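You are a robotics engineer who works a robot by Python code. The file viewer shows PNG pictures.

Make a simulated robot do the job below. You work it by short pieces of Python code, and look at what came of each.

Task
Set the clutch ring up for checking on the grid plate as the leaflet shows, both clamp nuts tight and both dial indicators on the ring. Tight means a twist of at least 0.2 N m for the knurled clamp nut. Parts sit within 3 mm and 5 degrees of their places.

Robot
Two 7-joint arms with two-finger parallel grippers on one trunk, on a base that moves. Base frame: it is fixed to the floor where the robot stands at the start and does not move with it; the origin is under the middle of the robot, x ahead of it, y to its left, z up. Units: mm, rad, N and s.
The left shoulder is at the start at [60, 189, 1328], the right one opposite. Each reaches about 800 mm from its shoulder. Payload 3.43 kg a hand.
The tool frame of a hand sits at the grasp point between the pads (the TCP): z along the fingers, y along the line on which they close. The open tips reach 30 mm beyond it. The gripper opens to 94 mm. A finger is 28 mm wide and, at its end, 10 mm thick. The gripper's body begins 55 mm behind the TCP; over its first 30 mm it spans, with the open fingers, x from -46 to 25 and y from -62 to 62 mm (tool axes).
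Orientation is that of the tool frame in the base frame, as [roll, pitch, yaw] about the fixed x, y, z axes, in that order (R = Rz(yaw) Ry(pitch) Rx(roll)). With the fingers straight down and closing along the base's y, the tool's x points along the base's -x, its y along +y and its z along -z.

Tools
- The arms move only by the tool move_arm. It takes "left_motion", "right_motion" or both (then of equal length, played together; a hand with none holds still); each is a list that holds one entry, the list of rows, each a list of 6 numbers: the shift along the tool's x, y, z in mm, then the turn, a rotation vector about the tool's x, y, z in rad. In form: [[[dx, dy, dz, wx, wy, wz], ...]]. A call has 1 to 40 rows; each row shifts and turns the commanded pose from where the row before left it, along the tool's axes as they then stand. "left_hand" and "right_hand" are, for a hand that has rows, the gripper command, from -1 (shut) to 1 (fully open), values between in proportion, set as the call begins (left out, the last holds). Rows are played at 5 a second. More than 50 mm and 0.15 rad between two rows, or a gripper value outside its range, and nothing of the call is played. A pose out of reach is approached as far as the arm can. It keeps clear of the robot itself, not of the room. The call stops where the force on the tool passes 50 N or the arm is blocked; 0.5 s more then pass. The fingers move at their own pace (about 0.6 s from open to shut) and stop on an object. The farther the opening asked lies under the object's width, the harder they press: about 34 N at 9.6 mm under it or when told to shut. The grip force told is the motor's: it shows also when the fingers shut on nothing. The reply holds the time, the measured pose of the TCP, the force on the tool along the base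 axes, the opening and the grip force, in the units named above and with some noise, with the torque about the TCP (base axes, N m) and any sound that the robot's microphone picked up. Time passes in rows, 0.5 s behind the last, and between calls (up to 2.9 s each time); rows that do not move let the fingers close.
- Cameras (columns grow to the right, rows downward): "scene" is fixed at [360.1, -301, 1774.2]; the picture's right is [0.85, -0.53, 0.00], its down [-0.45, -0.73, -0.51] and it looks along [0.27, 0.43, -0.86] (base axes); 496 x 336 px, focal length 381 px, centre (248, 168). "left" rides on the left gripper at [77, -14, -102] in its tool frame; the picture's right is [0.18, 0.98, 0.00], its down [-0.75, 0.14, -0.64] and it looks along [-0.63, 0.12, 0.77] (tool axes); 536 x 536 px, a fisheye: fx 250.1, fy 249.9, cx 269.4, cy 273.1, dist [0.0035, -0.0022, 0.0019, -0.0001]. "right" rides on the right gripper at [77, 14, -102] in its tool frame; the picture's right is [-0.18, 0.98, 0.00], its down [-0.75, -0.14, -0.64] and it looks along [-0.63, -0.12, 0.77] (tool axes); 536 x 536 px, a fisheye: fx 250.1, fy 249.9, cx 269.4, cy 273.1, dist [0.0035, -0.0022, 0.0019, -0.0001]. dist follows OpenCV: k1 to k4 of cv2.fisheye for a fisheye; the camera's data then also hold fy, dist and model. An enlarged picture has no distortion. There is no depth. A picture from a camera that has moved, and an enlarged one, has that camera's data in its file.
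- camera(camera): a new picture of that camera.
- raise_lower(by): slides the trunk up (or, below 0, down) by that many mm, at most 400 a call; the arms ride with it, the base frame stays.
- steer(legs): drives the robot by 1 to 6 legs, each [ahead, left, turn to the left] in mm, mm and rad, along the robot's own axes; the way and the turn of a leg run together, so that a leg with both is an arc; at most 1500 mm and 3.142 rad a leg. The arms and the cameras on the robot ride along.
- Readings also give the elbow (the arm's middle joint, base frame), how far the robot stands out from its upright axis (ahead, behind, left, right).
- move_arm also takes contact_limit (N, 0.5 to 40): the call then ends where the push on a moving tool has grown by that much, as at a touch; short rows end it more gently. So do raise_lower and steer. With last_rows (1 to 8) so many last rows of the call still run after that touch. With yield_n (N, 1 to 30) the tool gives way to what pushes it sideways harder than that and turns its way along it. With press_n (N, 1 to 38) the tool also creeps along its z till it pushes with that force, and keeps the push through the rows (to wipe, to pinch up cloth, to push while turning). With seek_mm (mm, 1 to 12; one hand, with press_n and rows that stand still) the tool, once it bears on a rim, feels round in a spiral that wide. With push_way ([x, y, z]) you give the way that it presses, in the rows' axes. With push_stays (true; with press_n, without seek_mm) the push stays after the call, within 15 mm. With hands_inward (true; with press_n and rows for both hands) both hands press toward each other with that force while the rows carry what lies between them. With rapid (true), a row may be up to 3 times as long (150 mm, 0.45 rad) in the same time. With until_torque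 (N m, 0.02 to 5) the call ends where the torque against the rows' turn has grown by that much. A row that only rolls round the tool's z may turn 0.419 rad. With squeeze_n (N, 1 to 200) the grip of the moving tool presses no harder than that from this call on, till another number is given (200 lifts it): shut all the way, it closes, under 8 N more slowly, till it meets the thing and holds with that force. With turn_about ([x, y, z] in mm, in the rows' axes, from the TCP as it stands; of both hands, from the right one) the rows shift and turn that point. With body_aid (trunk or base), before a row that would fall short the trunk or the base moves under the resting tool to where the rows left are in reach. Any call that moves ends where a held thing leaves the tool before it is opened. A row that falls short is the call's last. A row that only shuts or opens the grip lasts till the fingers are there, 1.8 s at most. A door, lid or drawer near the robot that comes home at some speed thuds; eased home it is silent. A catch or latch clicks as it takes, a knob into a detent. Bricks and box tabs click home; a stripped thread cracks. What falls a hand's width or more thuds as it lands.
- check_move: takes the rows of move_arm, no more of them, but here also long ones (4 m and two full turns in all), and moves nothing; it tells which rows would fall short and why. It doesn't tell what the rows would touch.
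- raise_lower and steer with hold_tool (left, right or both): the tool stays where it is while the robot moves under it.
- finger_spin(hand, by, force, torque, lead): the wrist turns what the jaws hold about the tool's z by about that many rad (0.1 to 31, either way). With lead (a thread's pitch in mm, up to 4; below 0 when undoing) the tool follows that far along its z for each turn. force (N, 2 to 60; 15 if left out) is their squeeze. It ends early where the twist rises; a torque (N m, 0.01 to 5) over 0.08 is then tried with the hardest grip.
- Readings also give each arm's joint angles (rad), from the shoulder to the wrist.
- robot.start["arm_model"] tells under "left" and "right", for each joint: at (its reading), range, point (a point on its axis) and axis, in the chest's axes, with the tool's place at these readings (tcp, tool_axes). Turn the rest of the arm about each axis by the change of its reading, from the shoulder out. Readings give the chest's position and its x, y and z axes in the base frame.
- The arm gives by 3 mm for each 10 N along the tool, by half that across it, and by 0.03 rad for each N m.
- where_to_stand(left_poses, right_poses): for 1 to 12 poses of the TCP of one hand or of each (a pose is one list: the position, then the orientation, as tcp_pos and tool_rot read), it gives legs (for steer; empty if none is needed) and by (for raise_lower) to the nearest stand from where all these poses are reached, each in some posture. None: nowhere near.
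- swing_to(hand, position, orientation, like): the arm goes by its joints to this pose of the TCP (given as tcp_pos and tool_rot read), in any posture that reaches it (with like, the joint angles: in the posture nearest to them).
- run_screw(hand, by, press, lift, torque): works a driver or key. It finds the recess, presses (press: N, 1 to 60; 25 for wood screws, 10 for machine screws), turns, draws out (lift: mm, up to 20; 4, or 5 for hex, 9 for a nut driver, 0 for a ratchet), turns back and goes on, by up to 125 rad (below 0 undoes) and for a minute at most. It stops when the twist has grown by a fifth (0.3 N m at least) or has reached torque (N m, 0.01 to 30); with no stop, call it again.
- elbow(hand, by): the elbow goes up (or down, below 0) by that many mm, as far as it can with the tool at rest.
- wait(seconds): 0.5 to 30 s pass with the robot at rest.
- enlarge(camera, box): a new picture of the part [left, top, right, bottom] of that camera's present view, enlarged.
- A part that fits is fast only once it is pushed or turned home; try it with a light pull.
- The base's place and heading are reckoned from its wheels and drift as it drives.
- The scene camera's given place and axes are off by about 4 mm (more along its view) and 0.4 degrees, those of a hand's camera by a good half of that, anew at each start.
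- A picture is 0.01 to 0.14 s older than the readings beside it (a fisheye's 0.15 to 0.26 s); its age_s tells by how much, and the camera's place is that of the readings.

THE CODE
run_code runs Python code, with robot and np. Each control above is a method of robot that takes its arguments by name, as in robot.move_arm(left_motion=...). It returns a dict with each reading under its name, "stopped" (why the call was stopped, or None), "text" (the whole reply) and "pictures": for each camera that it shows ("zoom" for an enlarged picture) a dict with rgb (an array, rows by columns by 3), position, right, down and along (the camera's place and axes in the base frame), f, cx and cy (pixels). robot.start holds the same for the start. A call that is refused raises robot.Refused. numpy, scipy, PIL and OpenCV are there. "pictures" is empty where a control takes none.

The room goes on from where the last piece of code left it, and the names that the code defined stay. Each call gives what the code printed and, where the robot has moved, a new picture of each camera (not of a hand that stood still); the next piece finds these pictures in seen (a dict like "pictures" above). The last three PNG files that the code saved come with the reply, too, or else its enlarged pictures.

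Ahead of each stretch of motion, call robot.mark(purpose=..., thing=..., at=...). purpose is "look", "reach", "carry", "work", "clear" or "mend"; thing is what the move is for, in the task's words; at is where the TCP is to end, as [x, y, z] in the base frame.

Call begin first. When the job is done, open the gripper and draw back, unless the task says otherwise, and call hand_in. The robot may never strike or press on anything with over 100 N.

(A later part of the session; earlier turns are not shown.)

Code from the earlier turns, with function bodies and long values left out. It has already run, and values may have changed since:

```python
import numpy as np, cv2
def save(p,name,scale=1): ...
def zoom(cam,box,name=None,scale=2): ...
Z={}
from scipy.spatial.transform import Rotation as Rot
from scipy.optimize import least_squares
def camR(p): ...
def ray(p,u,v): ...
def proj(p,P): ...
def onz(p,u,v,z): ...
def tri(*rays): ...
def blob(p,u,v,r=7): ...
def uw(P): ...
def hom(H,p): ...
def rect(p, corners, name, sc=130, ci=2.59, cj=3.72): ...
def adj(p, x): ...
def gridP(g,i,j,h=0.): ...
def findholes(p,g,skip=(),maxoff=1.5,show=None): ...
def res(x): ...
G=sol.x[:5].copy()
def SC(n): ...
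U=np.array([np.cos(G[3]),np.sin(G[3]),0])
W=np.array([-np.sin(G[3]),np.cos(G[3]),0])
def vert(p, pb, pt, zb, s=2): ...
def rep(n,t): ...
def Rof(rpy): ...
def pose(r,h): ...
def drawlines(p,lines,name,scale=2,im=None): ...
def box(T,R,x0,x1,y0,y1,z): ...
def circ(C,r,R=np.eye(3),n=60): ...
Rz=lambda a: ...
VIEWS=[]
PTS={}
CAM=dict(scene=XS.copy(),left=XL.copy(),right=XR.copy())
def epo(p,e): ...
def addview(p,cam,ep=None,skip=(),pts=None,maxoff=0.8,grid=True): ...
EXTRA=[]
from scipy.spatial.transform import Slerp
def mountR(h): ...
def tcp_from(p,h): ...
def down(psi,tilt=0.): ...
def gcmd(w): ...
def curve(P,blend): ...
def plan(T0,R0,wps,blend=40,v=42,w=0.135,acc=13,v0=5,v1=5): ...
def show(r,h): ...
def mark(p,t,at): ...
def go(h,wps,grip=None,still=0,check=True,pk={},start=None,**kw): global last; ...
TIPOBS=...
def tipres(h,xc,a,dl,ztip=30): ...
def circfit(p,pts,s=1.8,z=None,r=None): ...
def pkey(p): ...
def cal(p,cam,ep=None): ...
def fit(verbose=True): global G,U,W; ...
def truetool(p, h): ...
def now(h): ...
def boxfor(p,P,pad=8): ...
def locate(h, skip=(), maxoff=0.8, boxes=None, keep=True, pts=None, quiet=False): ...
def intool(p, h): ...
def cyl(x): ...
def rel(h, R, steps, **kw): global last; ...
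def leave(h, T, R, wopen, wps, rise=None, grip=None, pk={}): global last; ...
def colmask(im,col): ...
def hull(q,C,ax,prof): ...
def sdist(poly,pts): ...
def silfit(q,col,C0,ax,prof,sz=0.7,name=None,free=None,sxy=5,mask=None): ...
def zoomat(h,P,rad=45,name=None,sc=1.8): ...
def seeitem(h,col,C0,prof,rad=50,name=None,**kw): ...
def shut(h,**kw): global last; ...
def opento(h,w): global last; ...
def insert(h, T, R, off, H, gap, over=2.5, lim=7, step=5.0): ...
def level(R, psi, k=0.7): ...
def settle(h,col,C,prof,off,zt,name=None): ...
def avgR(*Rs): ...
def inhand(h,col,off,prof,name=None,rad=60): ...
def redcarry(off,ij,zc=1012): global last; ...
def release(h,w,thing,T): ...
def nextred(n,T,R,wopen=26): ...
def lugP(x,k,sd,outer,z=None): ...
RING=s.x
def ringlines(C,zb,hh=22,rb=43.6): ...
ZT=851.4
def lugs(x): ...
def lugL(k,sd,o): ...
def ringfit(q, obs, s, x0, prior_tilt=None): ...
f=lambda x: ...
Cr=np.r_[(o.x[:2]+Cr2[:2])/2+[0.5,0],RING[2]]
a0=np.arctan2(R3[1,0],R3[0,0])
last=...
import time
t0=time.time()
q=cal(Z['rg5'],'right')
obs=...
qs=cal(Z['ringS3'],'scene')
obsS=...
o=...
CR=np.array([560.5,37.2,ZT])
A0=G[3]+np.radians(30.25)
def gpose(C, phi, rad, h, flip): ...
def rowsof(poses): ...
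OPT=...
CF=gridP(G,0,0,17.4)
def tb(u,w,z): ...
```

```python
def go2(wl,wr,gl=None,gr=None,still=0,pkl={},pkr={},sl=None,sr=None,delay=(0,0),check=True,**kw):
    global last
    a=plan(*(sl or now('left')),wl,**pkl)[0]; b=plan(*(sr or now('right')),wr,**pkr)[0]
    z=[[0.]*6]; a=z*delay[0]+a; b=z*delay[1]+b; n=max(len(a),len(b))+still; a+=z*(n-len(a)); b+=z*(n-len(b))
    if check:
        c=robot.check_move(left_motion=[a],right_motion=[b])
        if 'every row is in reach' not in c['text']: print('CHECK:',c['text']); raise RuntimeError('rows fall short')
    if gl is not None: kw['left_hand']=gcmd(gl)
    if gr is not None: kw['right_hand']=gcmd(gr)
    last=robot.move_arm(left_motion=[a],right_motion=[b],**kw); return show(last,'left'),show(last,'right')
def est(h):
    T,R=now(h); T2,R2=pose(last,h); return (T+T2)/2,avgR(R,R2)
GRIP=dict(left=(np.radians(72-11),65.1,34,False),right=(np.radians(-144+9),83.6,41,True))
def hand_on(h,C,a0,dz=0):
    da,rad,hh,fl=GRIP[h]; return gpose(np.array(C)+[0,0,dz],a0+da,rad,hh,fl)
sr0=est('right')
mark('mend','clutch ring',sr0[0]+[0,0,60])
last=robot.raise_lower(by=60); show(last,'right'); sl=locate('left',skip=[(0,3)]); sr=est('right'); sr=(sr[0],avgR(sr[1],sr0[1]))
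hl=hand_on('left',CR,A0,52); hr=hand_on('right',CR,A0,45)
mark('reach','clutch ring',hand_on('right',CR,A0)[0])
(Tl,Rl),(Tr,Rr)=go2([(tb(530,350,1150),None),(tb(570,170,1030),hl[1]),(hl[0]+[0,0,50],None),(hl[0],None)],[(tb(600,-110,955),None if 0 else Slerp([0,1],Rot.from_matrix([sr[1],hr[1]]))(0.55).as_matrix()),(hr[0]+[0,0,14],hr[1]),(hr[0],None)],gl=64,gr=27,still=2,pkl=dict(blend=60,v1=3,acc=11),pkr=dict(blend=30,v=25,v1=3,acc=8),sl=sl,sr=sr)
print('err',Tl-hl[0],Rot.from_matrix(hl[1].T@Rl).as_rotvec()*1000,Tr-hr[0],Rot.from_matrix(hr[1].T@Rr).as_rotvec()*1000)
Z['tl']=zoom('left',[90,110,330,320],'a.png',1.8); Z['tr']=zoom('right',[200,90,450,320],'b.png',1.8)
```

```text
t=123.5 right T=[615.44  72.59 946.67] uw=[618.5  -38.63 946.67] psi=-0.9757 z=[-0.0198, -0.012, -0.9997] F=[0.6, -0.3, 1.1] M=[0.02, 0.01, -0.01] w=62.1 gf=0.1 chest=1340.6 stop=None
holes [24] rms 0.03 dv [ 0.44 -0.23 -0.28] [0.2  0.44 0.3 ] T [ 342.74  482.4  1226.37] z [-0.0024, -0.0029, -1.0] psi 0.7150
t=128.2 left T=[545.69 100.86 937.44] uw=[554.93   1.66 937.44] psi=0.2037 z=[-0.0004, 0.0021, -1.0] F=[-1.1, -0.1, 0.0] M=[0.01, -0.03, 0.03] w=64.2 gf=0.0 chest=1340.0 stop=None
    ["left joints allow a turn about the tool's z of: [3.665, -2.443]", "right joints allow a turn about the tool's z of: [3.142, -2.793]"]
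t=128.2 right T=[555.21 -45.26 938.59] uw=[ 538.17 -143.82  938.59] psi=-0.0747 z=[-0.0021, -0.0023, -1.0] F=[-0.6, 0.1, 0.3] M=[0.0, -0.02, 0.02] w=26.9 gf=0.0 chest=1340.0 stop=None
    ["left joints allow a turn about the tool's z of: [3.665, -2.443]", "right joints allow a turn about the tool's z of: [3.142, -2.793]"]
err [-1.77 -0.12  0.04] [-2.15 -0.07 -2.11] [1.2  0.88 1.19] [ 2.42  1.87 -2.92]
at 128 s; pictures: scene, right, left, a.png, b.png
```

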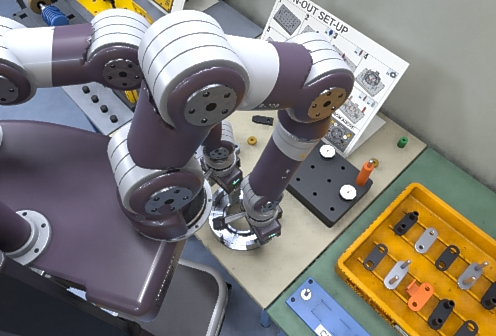

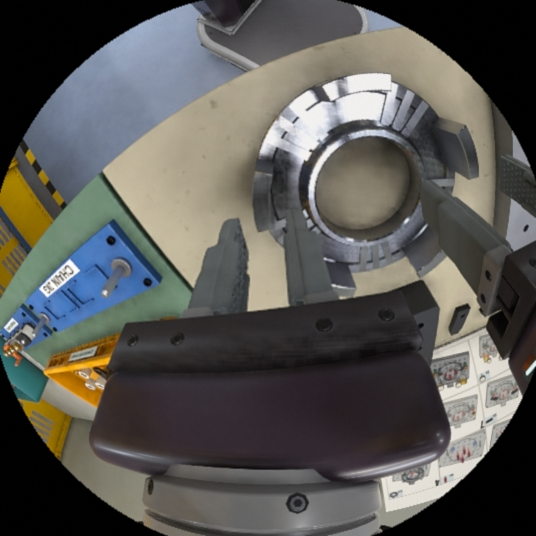

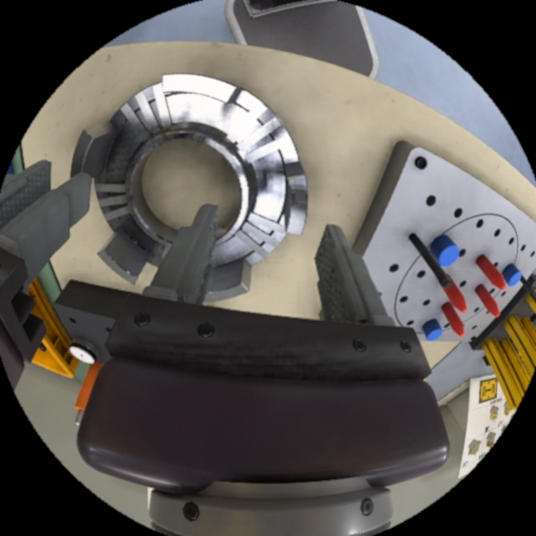

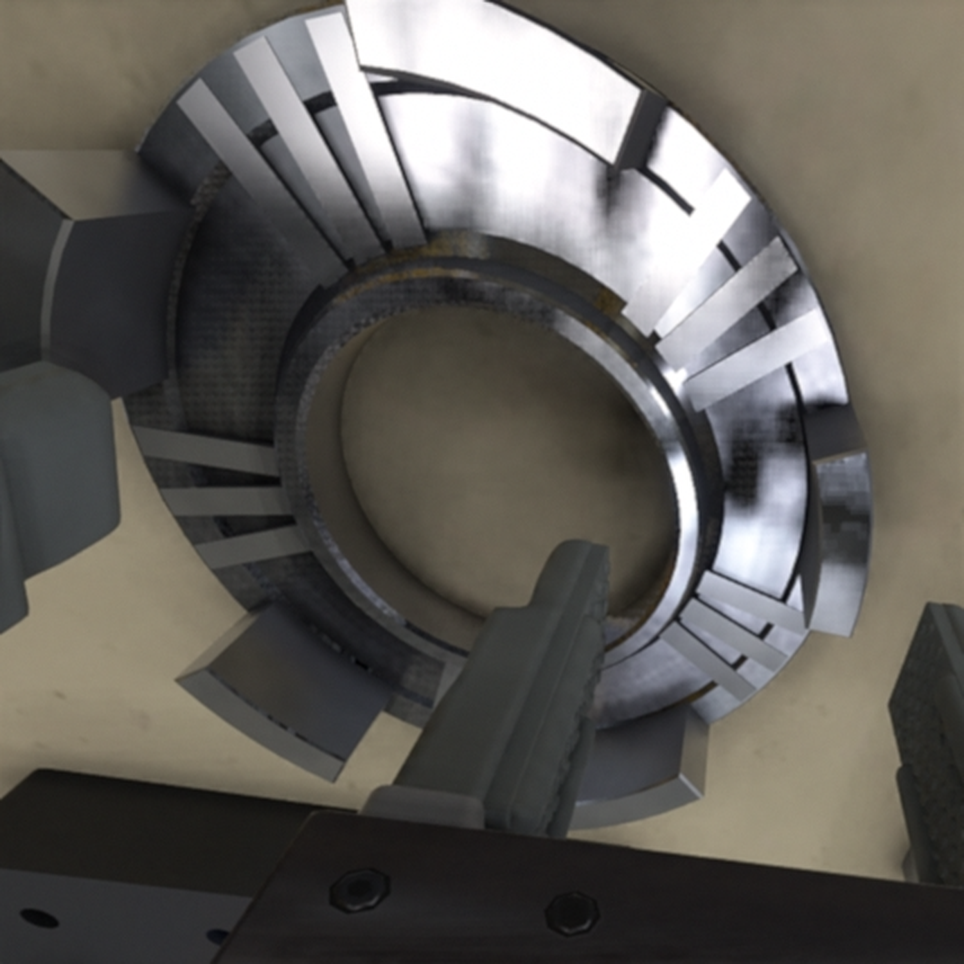

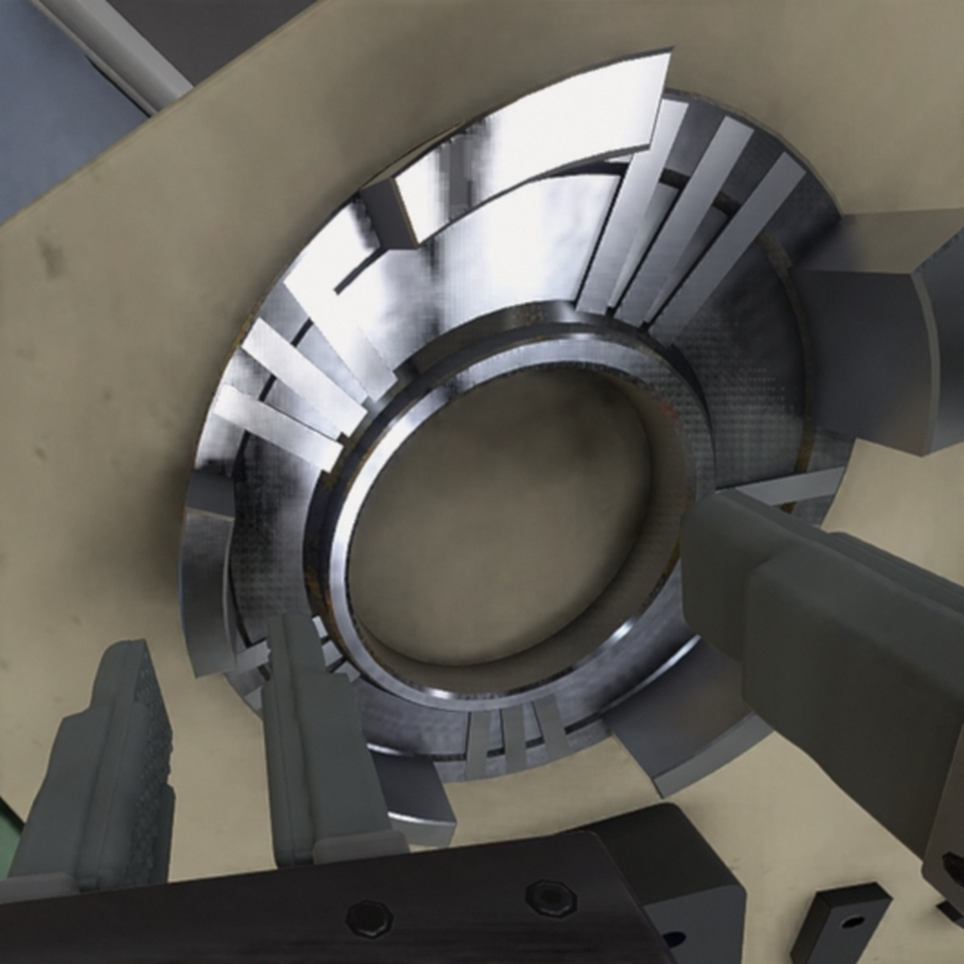

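```python
Tl,Rl=locate('left'); Tr,Rr=now('right'); Rr=avgR(Rr,pose(last,'right')[1])
Cl_,Ml=ringfit(cal(Z['tl'],'left'),[(2,1,0,(360,68)),(2,-1,1,(641,90)),(2,-1,0,(614,165)),(1,1,1,(864,452)),(1,1,0,(814,462)),(1,-1,1,(852,636)),(1,-1,0,(806,628)),(0,1,1,(704,795)),(0,1,0,(682,775)),(4,1,1,(335,781)),(4,1,0,(344,762)),(4,-1,1,(177,680)),(4,-1,0,(208,668)),(3,-1,0,(72,220))],1.8,np.r_[CR[:2],893,0,0,A0],prior_tilt=0.002)
Cr_,Mr=ringfit(cal(Z['tr'],'right'),[(2,-1,1,(673,47)),(2,-1,0,(649,149)),(2,1,1,(392,178)),(2,1,0,(418,247)),(3,-1,1,(186,507)),(3,-1,0,(233,517)),(3,1,1,(195,677)),(3,1,0,(237,670)),(4,1,1,(449,847)),(4,1,0,(456,822)),(0,-1,1,(664,797)),(0,-1,0,(654,779)),(1,1,0,(912,273)),(1,-1,0,(922,457))],1.8,np.r_[CR[:2],893,0,0,A0],prior_tilt=0.002)
gl_=hand_on('left',np.r_[(Cl_[:2]+CR[:2])/2,ZT],A0); gr_=hand_on('right',np.r_[(Cr_[:2]+CR[:2])/2,ZT],A0)
slow=dict(v=5,v0=4,acc=3,v1=3,blend=8)
(Tl,Rl),(Tr,Rr)=go2([(gl_[0]+[0,0,38],level(Rl,np.arctan2(-gl_[1][0,1],gl_[1][1,1]),0.6)),(gl_[0],None)],[(gr_[0]+[0,0,33],level(Rr,np.arctan2(-gr_[1][0,1],gr_[1][1,1]),0.6)),(gr_[0],None)],still=1,pkl=slow,pkr=slow,sl=(Tl,Rl),sr=(Tr,Rr),contact_limit=6)
print('err',Tl-gl_[0],Rot.from_matrix(gl_[1].T@Rl).as_rotvec()*1000,Tr-gr_[0],Rot.from_matrix(gr_[1].T@Rr).as_rotvec()*1000)
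Z['tl']=zoom('left',[70,100,350,330],'a.png',1.8); Z['tr']=zoom('right',[200,80,480,320],'b.png',1.8)
```

```text
holes [10, 11] rms 0.08 dv [-0.02 -0.29 -1.71] [-1.55  0.    0.74] T [544.62 100.4  938.68] z [0.0009, 0.0031, -1.0] psi 0.2031
ring centre [559.16  36.46 893.21] axis [-0.0001, -0.0008, 1.0] lug0 at 30.41 deg rms 0.75
ring centre [560.62  36.15 893.05] axis [-0.0005, 0.0007, 1.0] lug0 at 30.18 deg rms 1.16
t=130.8 left T=[549.24 100.6  885.88] uw=[558.37   0.77 885.88] psi=0.2033 z=[0.0009, 0.0038, -1.0] F=[-0.5, 0.4, 0.7] M=[0.03, 0.02, 0.02] w=64.2 gf=0.0 chest=1340.0 stop=None
    ["left joints allow a turn about the tool's z of: [3.491, -2.443]", "right joints allow a turn about the tool's z of: [3.142, -2.793]"]
t=130.8 right T=[554.9  -48.14 892.48] uw=[ 537.35 -146.59  892.48] psi=-0.0743 z=[-0.0032, -0.0014, -1.0] F=[0.2, 0.0, 0.4] M=[0.04, 0.0, -0.01] w=26.9 gf=0.0 chest=1340.0 stop=None
    ["left joints allow a turn about the tool's z of: [3.491, -2.443]", "right joints allow a turn about the tool's z of: [3.142, -2.793]"]
err [ 2.44 -0.01  0.48] [-3.51 -1.67 -1.69] [ 0.82 -1.47  0.08] [ 1.65  3.13 -3.37]
at 131 s; pictures: scene, right, left, a.png, b.png
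```

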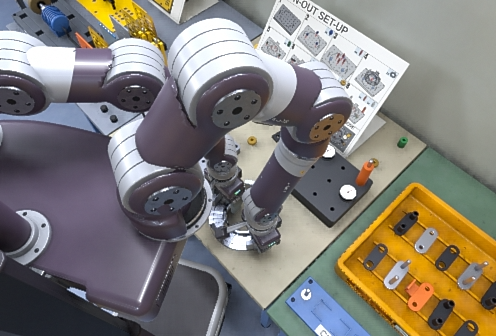

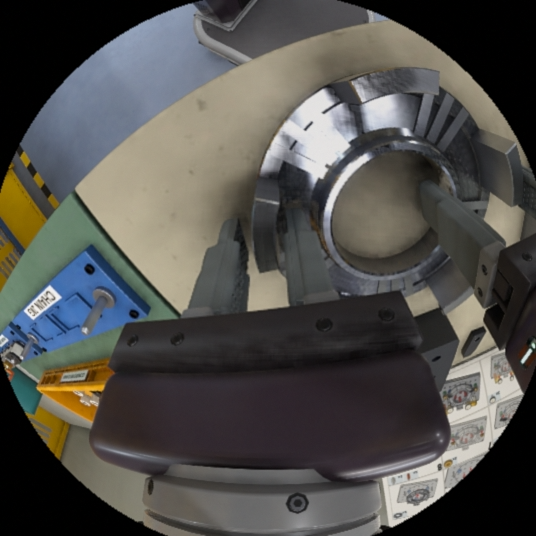

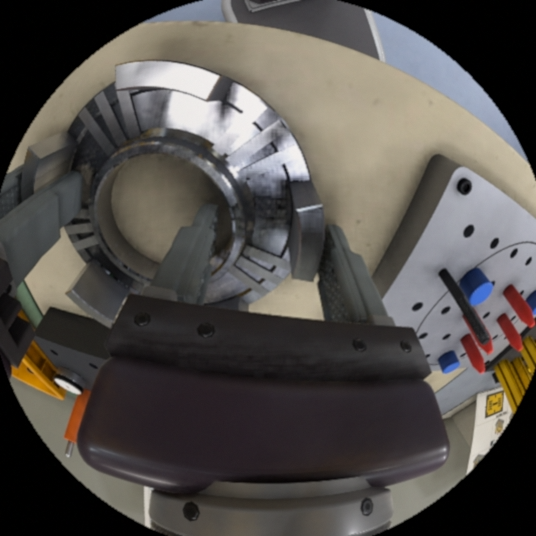

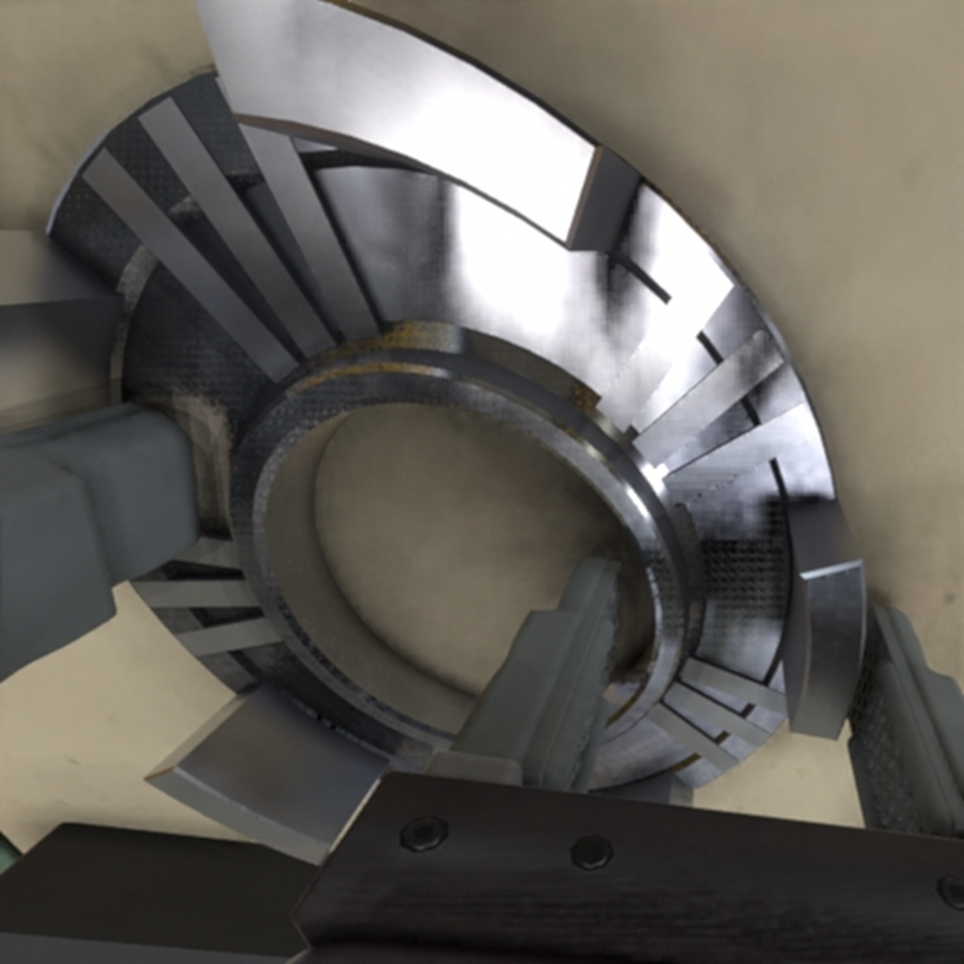

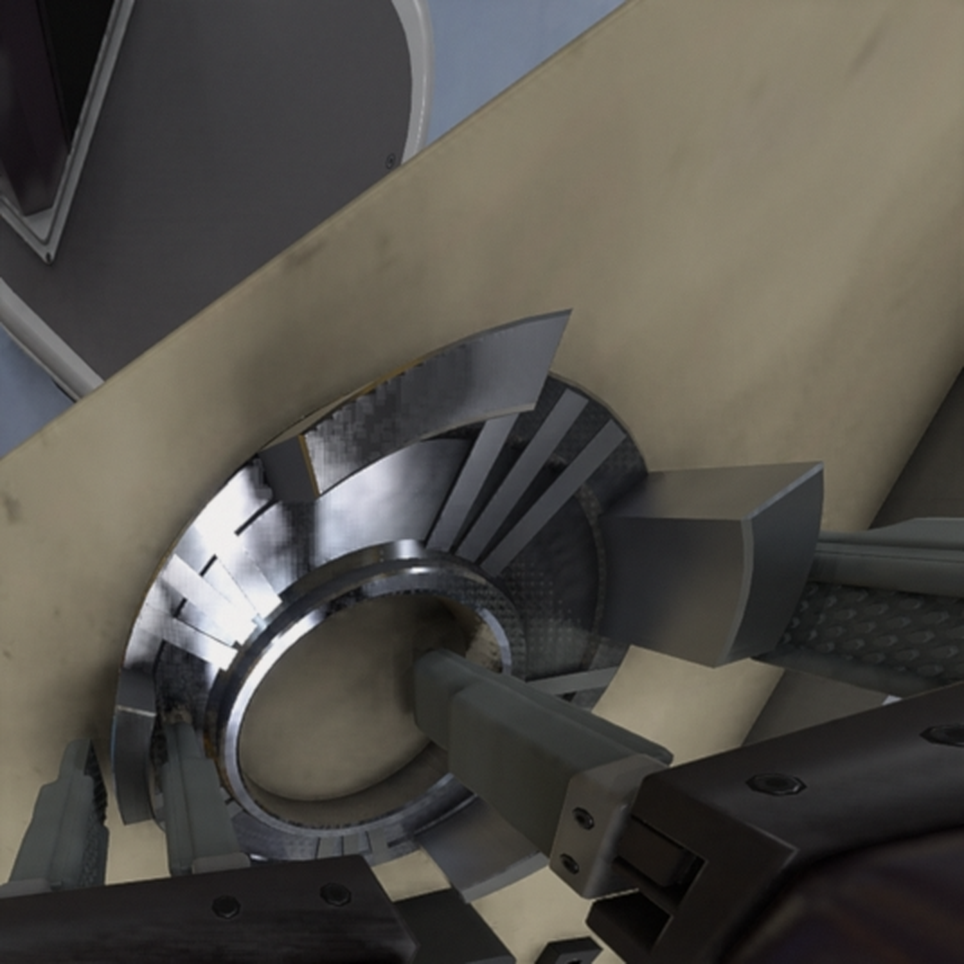

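```python
Tl,Rl=locate('left'); Tr,Rr=now('right')
Cl_,Ml=ringfit(cal(Z['tl'],'left'),[(2,1,0,(237,121)),(2,-1,1,(598,146)),(2,-1,0,(567,249)),(1,1,1,(862,560)),(1,1,0,(801,574)),(1,-1,1,(838,739)),(1,-1,0,(788,731)),(4,-1,1,(145,778)),(4,-1,0,(176,765)),(4,1,1,(319,864))],1.8,np.r_[CR[:2],893,0,0,A0],prior_tilt=0.002)
Cr_,Mr=ringfit(cal(Z['tr'],'right'),[(2,-1,1,(572,309)),(2,-1,0,(532,410)),(2,1,1,(301,433)),(2,1,0,(318,495)),(3,-1,1,(114,707)),(3,-1,0,(155,714)),(3,1,1,(123,824)),(3,1,0,(154,819)),(0,-1,1,(466,903)),(1,1,1,(822,463)),(1,1,0,(743,520)),(1,-1,0,(718,667))],1.8,np.r_[CR[:2],893,0,0,A0],prior_tilt=0.002)
ol=Rl.T@(Cl_-Tl); or_=Rr.T@(Cr_-Tr); print('ring centre in left tool',ol,'in right tool',or_)
dl=[float(ol[0])*0.6,float(ol[1]+65.1)*0.6,0,0,0,0]; dr=[float(or_[0])*0.4,float(or_[1]-83.0)*0.6,0,0,0,0]; print(dl,dr)
last=robot.move_arm(left_motion=[[dl,[0]*6]],right_motion=[[dr,[0]*6]],left_hand=gcmd(56),right_hand=gcmd(19)); a=show(last,'left'); b=show(last,'right')
RL0=avgR(Rl,a[1],pose(last,'left')[1]); RR0=avgR(Rr,b[1],pose(last,'right')[1])
last=robot.move_arm(left_motion=[[[0]*6]],right_motion=[[[0]*6]],left_hand=-1,right_hand=-1); show(last,'left'); show(last,'right')
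TURN=G[3]+np.radians(72)-A0; CF=gridP(G,0,0,17.4)
mark('carry','clutch ring',hand_on('right',CF,A0+TURN)[0])
st=[2,4,5,4,0,0,0]
last=robot.move_arm(left_motion=[[[0,0,-d*1.05,0,0,0] for d in st]],right_motion=[[[0,0,-d,0,0,0] for d in st]]); show(last,'left'); show(last,'right'); print(last['left_mean force'],last['right_mean force'])
Z['tl']=zoom('left',[70,100,350,330],'a.png',1.8)
```

```text
holes [7, 9] rms 0.21 dv [ 1.22 -0.15 -2.58] [ 0.31 -0.16  0.47] T [547.11 101.02 887.73] z [0.0006, 0.0038, -1.0] psi 0.2028
ring centre [559.25  36.43 892.96] axis [-0.0005, 0.0, 1.0] lug0 at 30.27 deg rms 1.21
ring centre [559.87  35.73 893.13] axis [0.0003, 0.0001, 1.0] lug0 at 30.20 deg rms 1.24
ring centre in left tool [  1.12 -65.69  -5.46] in right tool [ 1.27 84.01 -0.78]
[0.6717417080001434, -0.3552373175270816, 0, 0, 0, 0] [0.5066578059043401, 0.6052013855115603, 0, 0, 0, 0]
t=131.6 left T=[548.42  98.66 884.66] uw=[557.23  -1.   884.66] psi=0.2014 z=[-0.0007, 0.0038, -1.0] F=[0.0, 0.2, 0.2] M=[-0.04, -0.02, -0.01] w=56.1 gf=0.2 chest=1340.0 stop=None
    ["left joints allow a turn about the tool's z of: [3.491, -2.443]", "right joints allow a turn about the tool's z of: [3.142, -2.793]"]
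t=131.6 right T=[554.82 -46.92 892.42] uw=[ 537.49 -145.37  892.42] psi=-0.0771 z=[-0.0045, -0.003, -1.0] F=[0.0, 2.7, 0.2] M=[-0.01, -0.02, -0.03] w=19.4 gf=0.7 chest=1340.0 stop=None
    ["left joints allow a turn about the tool's z of: [3.491, -2.443]", "right joints allow a turn about the tool's z of: [3.142, -2.793]"]
t=132.9 left T=[547.62 100.52 885.67] uw=[556.77   0.97 885.67] psi=0.1963 z=[-0.0012, -0.0086, -1.0] F=[-3.0, -1.2, 1.7] M=[-0.56, -0.11, -0.34] w=47.9 gf=33.8 chest=1340.1 stop=None
    ["left joints allow a turn about the tool's z of: [3.491, -2.443]", "right joints allow a turn about the tool's z of: [3.142, -2.793]"]
t=132.9 right T=[555.07 -47.23 892.51] uw=[ 537.68 -145.72  892.51] psi=-0.0786 z=[-0.0046, -0.0029, -1.0] F=[1.8, 3.2, -0.3] M=[0.03, 0.0, -0.12] w=16.5 gf=34.0 chest=1340.1 stop=None
    ["left joints allow a turn about the tool's z of: [3.491, -2.443]", "right joints allow a turn about the tool's z of: [3.142, -2.793]"]
t=134.3 left T=[549.31  99.3  896.87] uw=[558.22  -0.53 896.87] psi=0.1943 z=[-0.0077, -0.0025, -1.0] F=[-2.6, -2.0, -10.8] M=[-0.13, 0.2, -0.38] w=47.4 gf=33.0 chest=1341.0 stop=None
    ["left joints allow a turn about the tool's z of: [3.491, -2.443]", "right joints allow a turn about the tool's z of: [3.142, -2.793]"]
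t=134.3 right T=[556.45 -46.09 903.21] uw=[ 539.24 -144.85  903.21] psi=-0.0787 z=[-0.0029, -0.0015, -1.0] F=[2.1, 2.2, -9.8] M=[-0.03, -0.06, -0.06] w=16.5 gf=33.8 chest=1341.0 stop=None
    ["left joints allow a turn about the tool's z of: [3.491, -2.443]", "right joints allow a turn about the tool's z of: [3.142, -2.793]"]
[-2.74, -1.82, -10.15] [2.56, 1.83, -9.13]
at 134 s; pictures: scene, right, left, a.png
```

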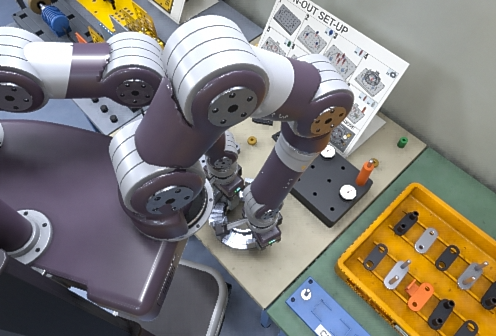

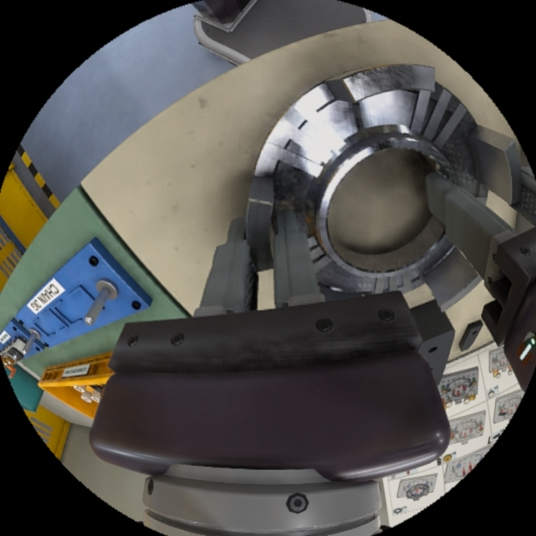

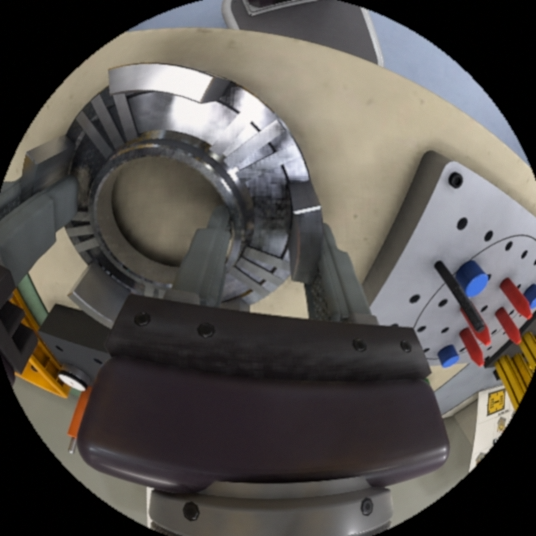

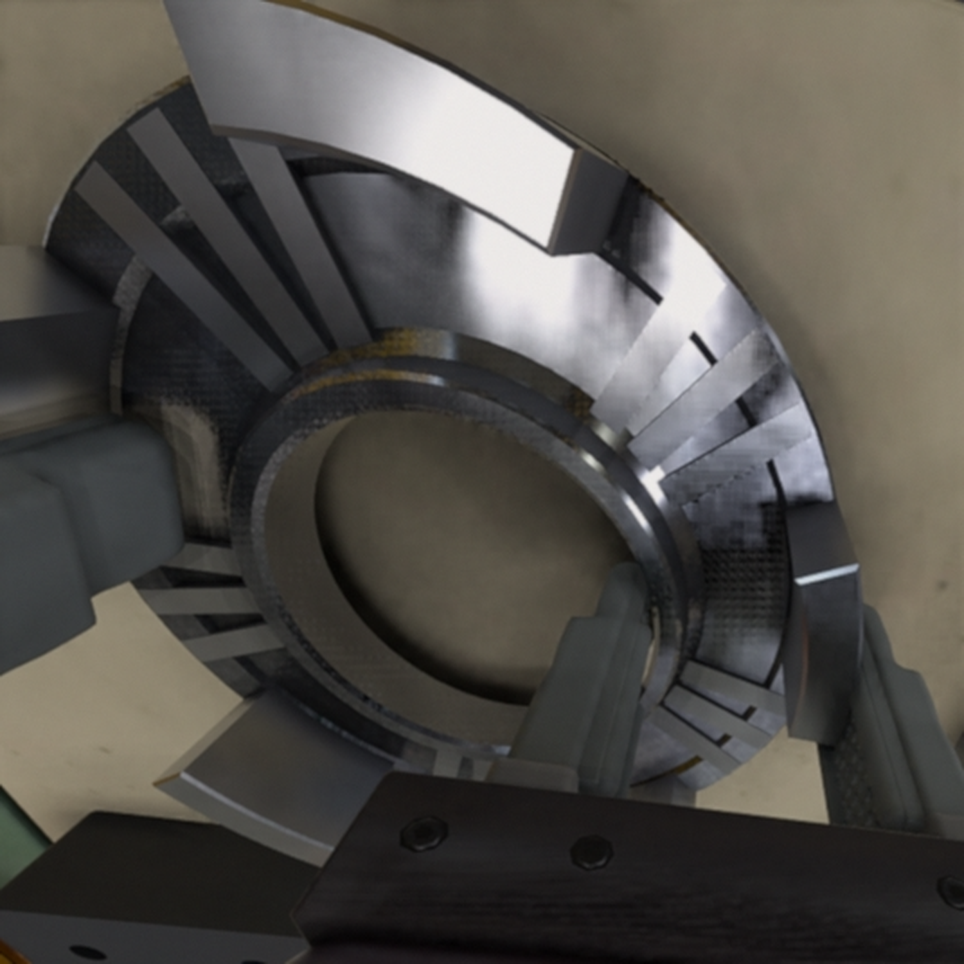

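```python
Tl,Rl=locate('left')
Cl_,Ml=ringfit(cal(Z['tl'],'left'),[(2,1,0,(212,132)),(2,-1,1,(577,148)),(2,-1,0,(549,255)),(1,1,1,(858,565)),(1,1,0,(795,579)),(1,-1,1,(836,746)),(1,-1,0,(786,738)),(4,-1,1,(153,784)),(4,-1,0,(185,770)),(4,1,1,(326,868))],1.8,np.r_[CR[:2],900,0,0,A0])
ol=Rl.T@(Cl_-Tl); print('centre in left tool',ol,'axis',Rl.T@Ml[:,2])
Tr,Rr=est('right')
def carry2(C0,wps,turn_at,sl,sr,pk):
    # rigid motion of both hands with the ring: wps are places of its centre, turn_at the turn reached at each
    rows,X=plan(C0,np.eye(3),[(p,Rz(t)) for p,t in zip(wps,turn_at)],**pk)
    Q=[np.eye(3)]
    for r_ in rows: Q.append(Q[-1]@Rot.from_rotvec(r_[3:]).as_matrix())
    return [rowsof([(x+q@(T-C0),q@R) for x,q in zip(X,Q)]) for T,R in (sl,sr)],X
C0=Cl_-Ml[:,2]*41.7; print('underside centre',C0,uw(C0))
a_now=np.arctan2(Ml[1,0],Ml[0,0]); TURN=G[3]+np.radians(72)-a_now; print(np.degrees(TURN))
zc=962
hovC=np.r_[CF[:2],G[2]+45+14]
(rl,rr),X=carry2(C0,[np.r_[(C0+tb(12,0,0))[:2],zc],np.r_[CF[:2],zc],hovC],[0.03,TURN,TURN],(Tl,RL0),(Tr,RR0),dict(blend=28,v=24,w=0.07,v0=2,acc=4,v1=2))
print(len(rl),np.array([uw(x) for x in X]).round(0).tolist())
print(robot.check_move(left_motion=[rl],right_motion=[rr])['text'])
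```

```text
holes [10, 8] rms 0.26 dv [ 1.41 -1.45 -1.29] [0.87 1.08 0.8 ] T [546.85 100.   896.88] z [-0.009, -0.0016, -1.0] psi 0.1944
ring centre [559.85  35.15 903.61] axis [0.0221, -0.0094, 0.9997] lug0 at 30.86 deg rms 1.42
centre in left tool [ -0.17 -66.14  -6.74] axis [-0.01 -0.01 -1.  ]
underside centre [558.93  35.54 861.92] [556.28 -64.98 861.92]
41.13979927639194
22 [[556.0, -65.0, 862.0], [557.0, -65.0, 866.0], [558.0, -65.0, 874.0], [559.0, -65.0, 886.0], [561.0, -65.0, 901.0], [563.0, -65.0, 921.0], [566.0, -64.0, 944.0], [569.0, -48.0, 961.0], [570.0, -24.0, 962.0], [571.0, -1.0, 962.0], [573.0, 23.0, 962.0], [574.0, 47.0, 962.0], [575.0, 71.0, 962.0], [576.0, 95.0, 962.0], [577.0, 119.0, 962.0], [578.0, 143.0, 962.0], [580.0, 167.0, 962.0], [581.0, 190.0, 962.0], [582.0, 210.0, 962.0], [582.0, 225.0, 957.0], [583.0, 231.0, 947.0], [583.0, 233.0, 939.0], [583.0, 233.0, 935.0]]
right hand would fall short: row 19 (row 19: the arm can't take that pose from this posture; short by 17.0 mm and 0.035 rad; another posture of the arm reaches the last pose; with body_aid the robot looks for a place from which the rows are in reach)
at 134 s; pictures: scene, 439_zoom.png, 440_zoom.png
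```

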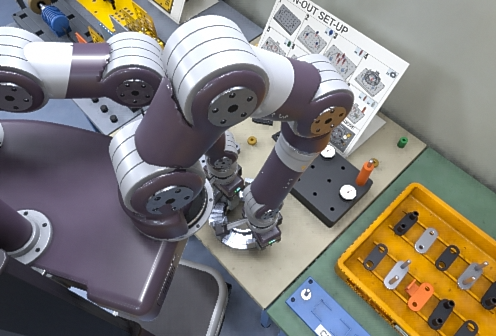

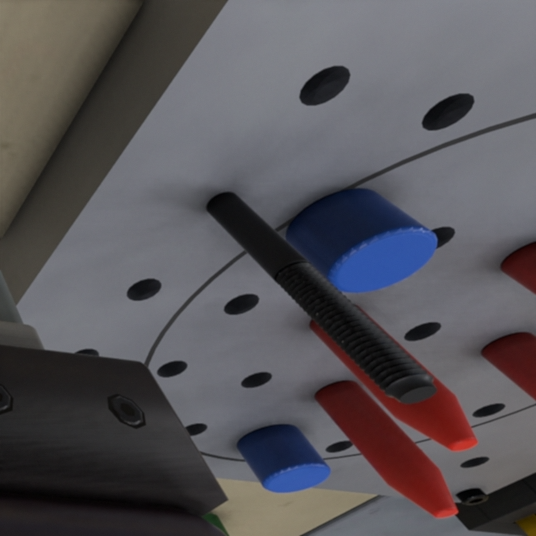

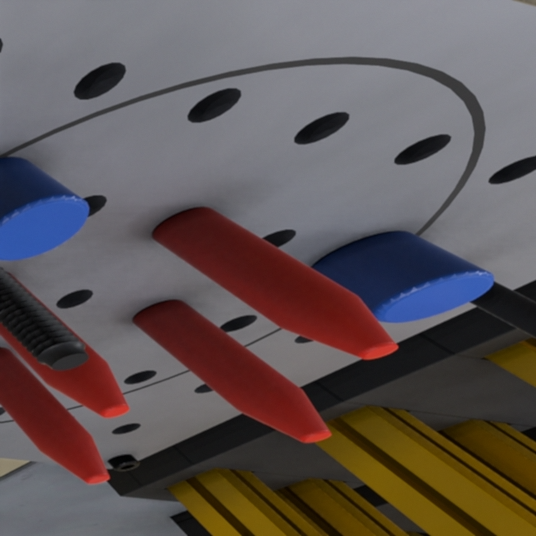

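```python
print(last['right_joint angles'],last['left_joint angles'],RR0[:,2]*1000,RL0[:,2]*1000)
def short(t): return 'ok' if 'every row is in reach' in t else t[:130]
for du in (12,30,50):
  for v in (18,24,30):
    for tf in (0.03,0.15):
      (rl,rr),X=carry2(C0,[np.r_[(C0+tb(min(du,20),0,0))[:2],zc],np.r_[((C0+CF)/2+tb(du-6,0,0))[:2],zc],np.r_[CF[:2],zc],hovC],[tf,(TURN+tf)/2,TURN,TURN],(Tl,RL0),(Tr,RR0),dict(blend=28,v=v,w=0.07,v0=2,acc=4,v1=2))
      print(du,v,tf,len(rl),short(robot.check_move(left_motion=[rl],right_motion=[rr])['text']))
```

```text
[0.878, 0.614, 1.367, 1.524, 0.009, -0.365, -0.093] [-1.107, 1.339, 0.188, 1.306, 0.016, 0.314, 0.569] [  -4.01   -2.89 -999.99] [  -0.68    3.97 -999.99]
12 18 0.03 27 right hand would fall short: row 23 (row 23: the arm can't take that pose from this posture; short by 4.0 mm and 0.0 rad; another 
12 18 0.15 27 right hand would fall short: row 23 (row 23: the arm can't take that pose from this posture; short by 4.0 mm and 0.0 rad; another 
12 24 0.03 22 right hand would fall short: row 19 (row 19: the arm can't take that pose from this posture; short by 17.0 mm and 0.035 rad; anoth
12 24 0.15 22 right hand would fall short: row 19 (row 19: the arm can't take that pose from this posture; short by 18.0 mm and 0.035 rad; anoth
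12 30 0.03 21 right hand would fall short: row 18 (row 18: the arm can't take that pose from this posture; short by 17.0 mm and 0.035 rad; anoth
12 30 0.15 21 right hand would fall short: row 18 (row 18: the arm can't take that pose from this posture; short by 13.0 mm and 0.017 rad; anoth
30 18 0.03 27 right hand would fall short: row 23 (row 23: the arm can't take that pose from this posture; short by 5.0 mm and 0.017 rad; anothe
30 18 0.15 27 right hand would fall short: row 23 (row 23: the arm can't take that pose from this posture; short by 7.0 mm and 0.017 rad; anothe
30 24 0.03 23 right hand would fall short: row 19 (row 19: the arm can't take that pose from this posture; short by 5.0 mm and 0.017 rad; anothe
30 24 0.15 23 right hand would fall short: row 19 (row 19: the arm can't take that pose from this posture; short by 8.0 mm and 0.017 rad; anothe
30 30 0.03 21 right hand would fall short: row 18 (row 18: the arm can't take that pose from this posture; short by 18.0 mm and 0.035 rad; anoth
30 30 0.15 21 right hand would fall short: row 17 (row 17: the arm can't take that pose from this posture; short by 5.0 mm and 0.017 rad; anothe
50 18 0.03 27 right hand would fall short: row 23 (row 23: the arm can't take that pose from this posture; short by 8.0 mm and 0.017 rad; anothe
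50 18 0.15 27 right hand would fall short: row 23, 24 (row 23: the arm can't take that pose from this posture; short by 9.0 mm and 0.017 rad; an
50 24 0.03 23 ok
50 24 0.15 23 right hand would fall short: row 19 (row 19: the arm can't take that pose from this posture; short by 10.0 mm and 0.017 rad; anoth
50 30 0.03 21 right hand would fall short: row 17 (row 17: the arm can't take that pose from this posture; short by 7.0 mm and 0.017 rad; anothe
50 30 0.15 21 right hand would fall short: row 17 (row 17: the arm can't take that pose from this posture; short by 7.0 mm and 0.017 rad; anothe
at 134 s; pictures: scene
```

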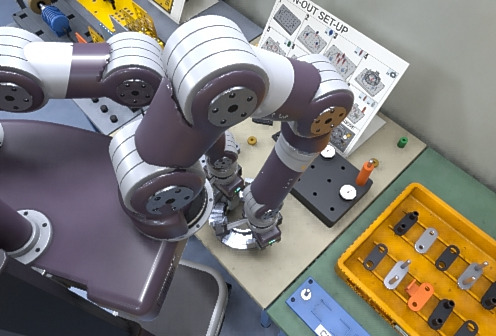

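```python
def carry2(C0,wps,turn_at,sl,sr,pk,leanL=np.zeros(3),leanR=np.zeros(3)):
    rows,X=plan(C0,np.eye(3),[(p,Rz(t)) for p,t in zip(wps,turn_at)],**pk)
    Q=[np.eye(3)]
    for r_ in rows: Q.append(Q[-1]@Rot.from_rotvec(r_[3:]).as_matrix())
    n=len(X); fr=np.clip(np.arange(n)/(0.6*n),0,1)
    return [rowsof([(x+q@(T-C0),Rot.from_rotvec(f*np.array(ln)).as_matrix()@q@R) for x,q,f in zip(X,Q,fr)]) for (T,R),ln in ((sl,leanL),(sr,leanR))],X
az=G[3]+np.radians(45); axr=np.array([np.cos(az),np.sin(az),0])
WP=[np.r_[(C0+tb(15,0,0))[:2],zc],np.r_[CF[:2],zc],hovC]; PK=dict(blend=28,v=24,w=0.07,v0=2,acc=4,v1=2)
for ln in np.arange(-0.008,0.0121,0.001):
    (rl,rr),X=carry2(C0,WP,[0.03,TURN,TURN],(Tl,RL0),(Tr,RR0),PK,leanR=axr*ln)
    print(round(ln,4),short(robot.check_move(left_motion=[rl],right_motion=[rr])['text']))
```

```text
-0.008 right hand would fall short: row 19 (row 19: the arm can't take that pose from this posture; short by 17.0 mm and 0.035 rad; anoth
-0.007 right hand would fall short: row 18 (row 18: the arm can't take that pose from this posture; short by 5.0 mm and 0.017 rad; anothe
-0.006 right hand would fall short: row 19 (row 19: the arm can't take that pose from this posture; short by 17.0 mm and 0.035 rad; anoth
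-0.005 right hand would fall short: row 19 (row 19: the arm can't take that pose from this posture; short by 17.0 mm and 0.035 rad; anoth
-0.004 right hand would fall short: row 19 (row 19: the arm can't take that pose from this posture; short by 17.0 mm and 0.035 rad; anoth
-0.003 right hand would fall short: row 19 (row 19: the arm can't take that pose from this posture; short by 17.0 mm and 0.035 rad; anoth
-0.002 right hand would fall short: row 19 (row 19: the arm can't take that pose from this posture; short by 17.0 mm and 0.035 rad; anoth
-0.001 right hand would fall short: row 19 (row 19: the arm can't take that pose from this posture; short by 18.0 mm and 0.035 rad; anoth
0.0 right hand would fall short: row 19 (row 19: the arm can't take that pose from this posture; short by 17.0 mm and 0.035 rad; anoth
0.001 ok
0.002 ok
0.003 ok
0.004 ok
0.005 ok
0.006 ok
0.007 ok
0.008 ok
0.009 ok
0.01 ok
0.011 right hand would fall short: row 19 (row 19: the arm can't take that pose from this posture; short by 18.0 mm and 0.035 rad; anoth
0.012 right hand would fall short: row 19 (row 19: the arm can't take that pose from this posture; short by 18.0 mm and 0.035 rad; anoth
at 134 s; pictures: scene
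```

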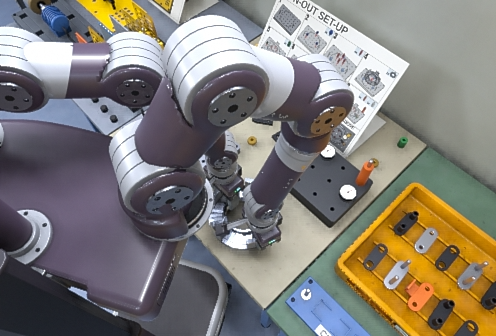

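```python
(rl,rr),X=carry2(C0,WP,[0.03,TURN,TURN],(Tl,RL0),(Tr,RR0),PK,leanR=axr*0.0055)
z=[[0.]*6]*3
last=robot.move_arm(left_motion=[rl+z],right_motion=[rr+z]); show(last,'left'); show(last,'right'); print(last['left_mean force'],last['right_mean force'],last['right_joint angles'],last['left_joint angles'])
Z['tl']=zoom('left',[70,100,350,330],'a.png',1.8); Z['tr']=zoom('right',[200,80,480,320],'b.png',1.8)
```

```text
t=140.0 left T=[480.72 374.71 973.52] uw=[539.98 282.71 973.52] psi=0.9077 z=[-0.0084, -0.0083, -0.9999] F=[-6.6, 3.6, -11.7] M=[-0.23, 0.13, -0.43] w=47.4 gf=33.3 chest=1343.7 stop=None
    ["left joints allow a turn about the tool's z of: [3.665, -2.443]", "right joints allow a turn about the tool's z of: [2.618, -3.316]"]
t=140.0 right T=[581.61 270.26 980.11] uw=[620.56 161.9  980.11] psi=0.6455 z=[0.0021, -0.0039, -1.0] F=[6.5, -4.5, -9.3] M=[0.07, -0.09, 0.06] w=16.5 gf=33.0 chest=1343.7 stop=None
    ["left joints allow a turn about the tool's z of: [3.665, -2.443]", "right joints allow a turn about the tool's z of: [2.618, -3.316]"]
[-7.23, 3.59, -9.83] [7.4, -3.6, -9.85] [-0.29, 0.658, 0.831, 1.475, -0.031, 0.175, 0.389] [-0.4, 0.951, 0.337, 1.777, 0.044, 0.086, 0.548]
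at 140 s; pictures: scene, right, left, a.png, b.png
```

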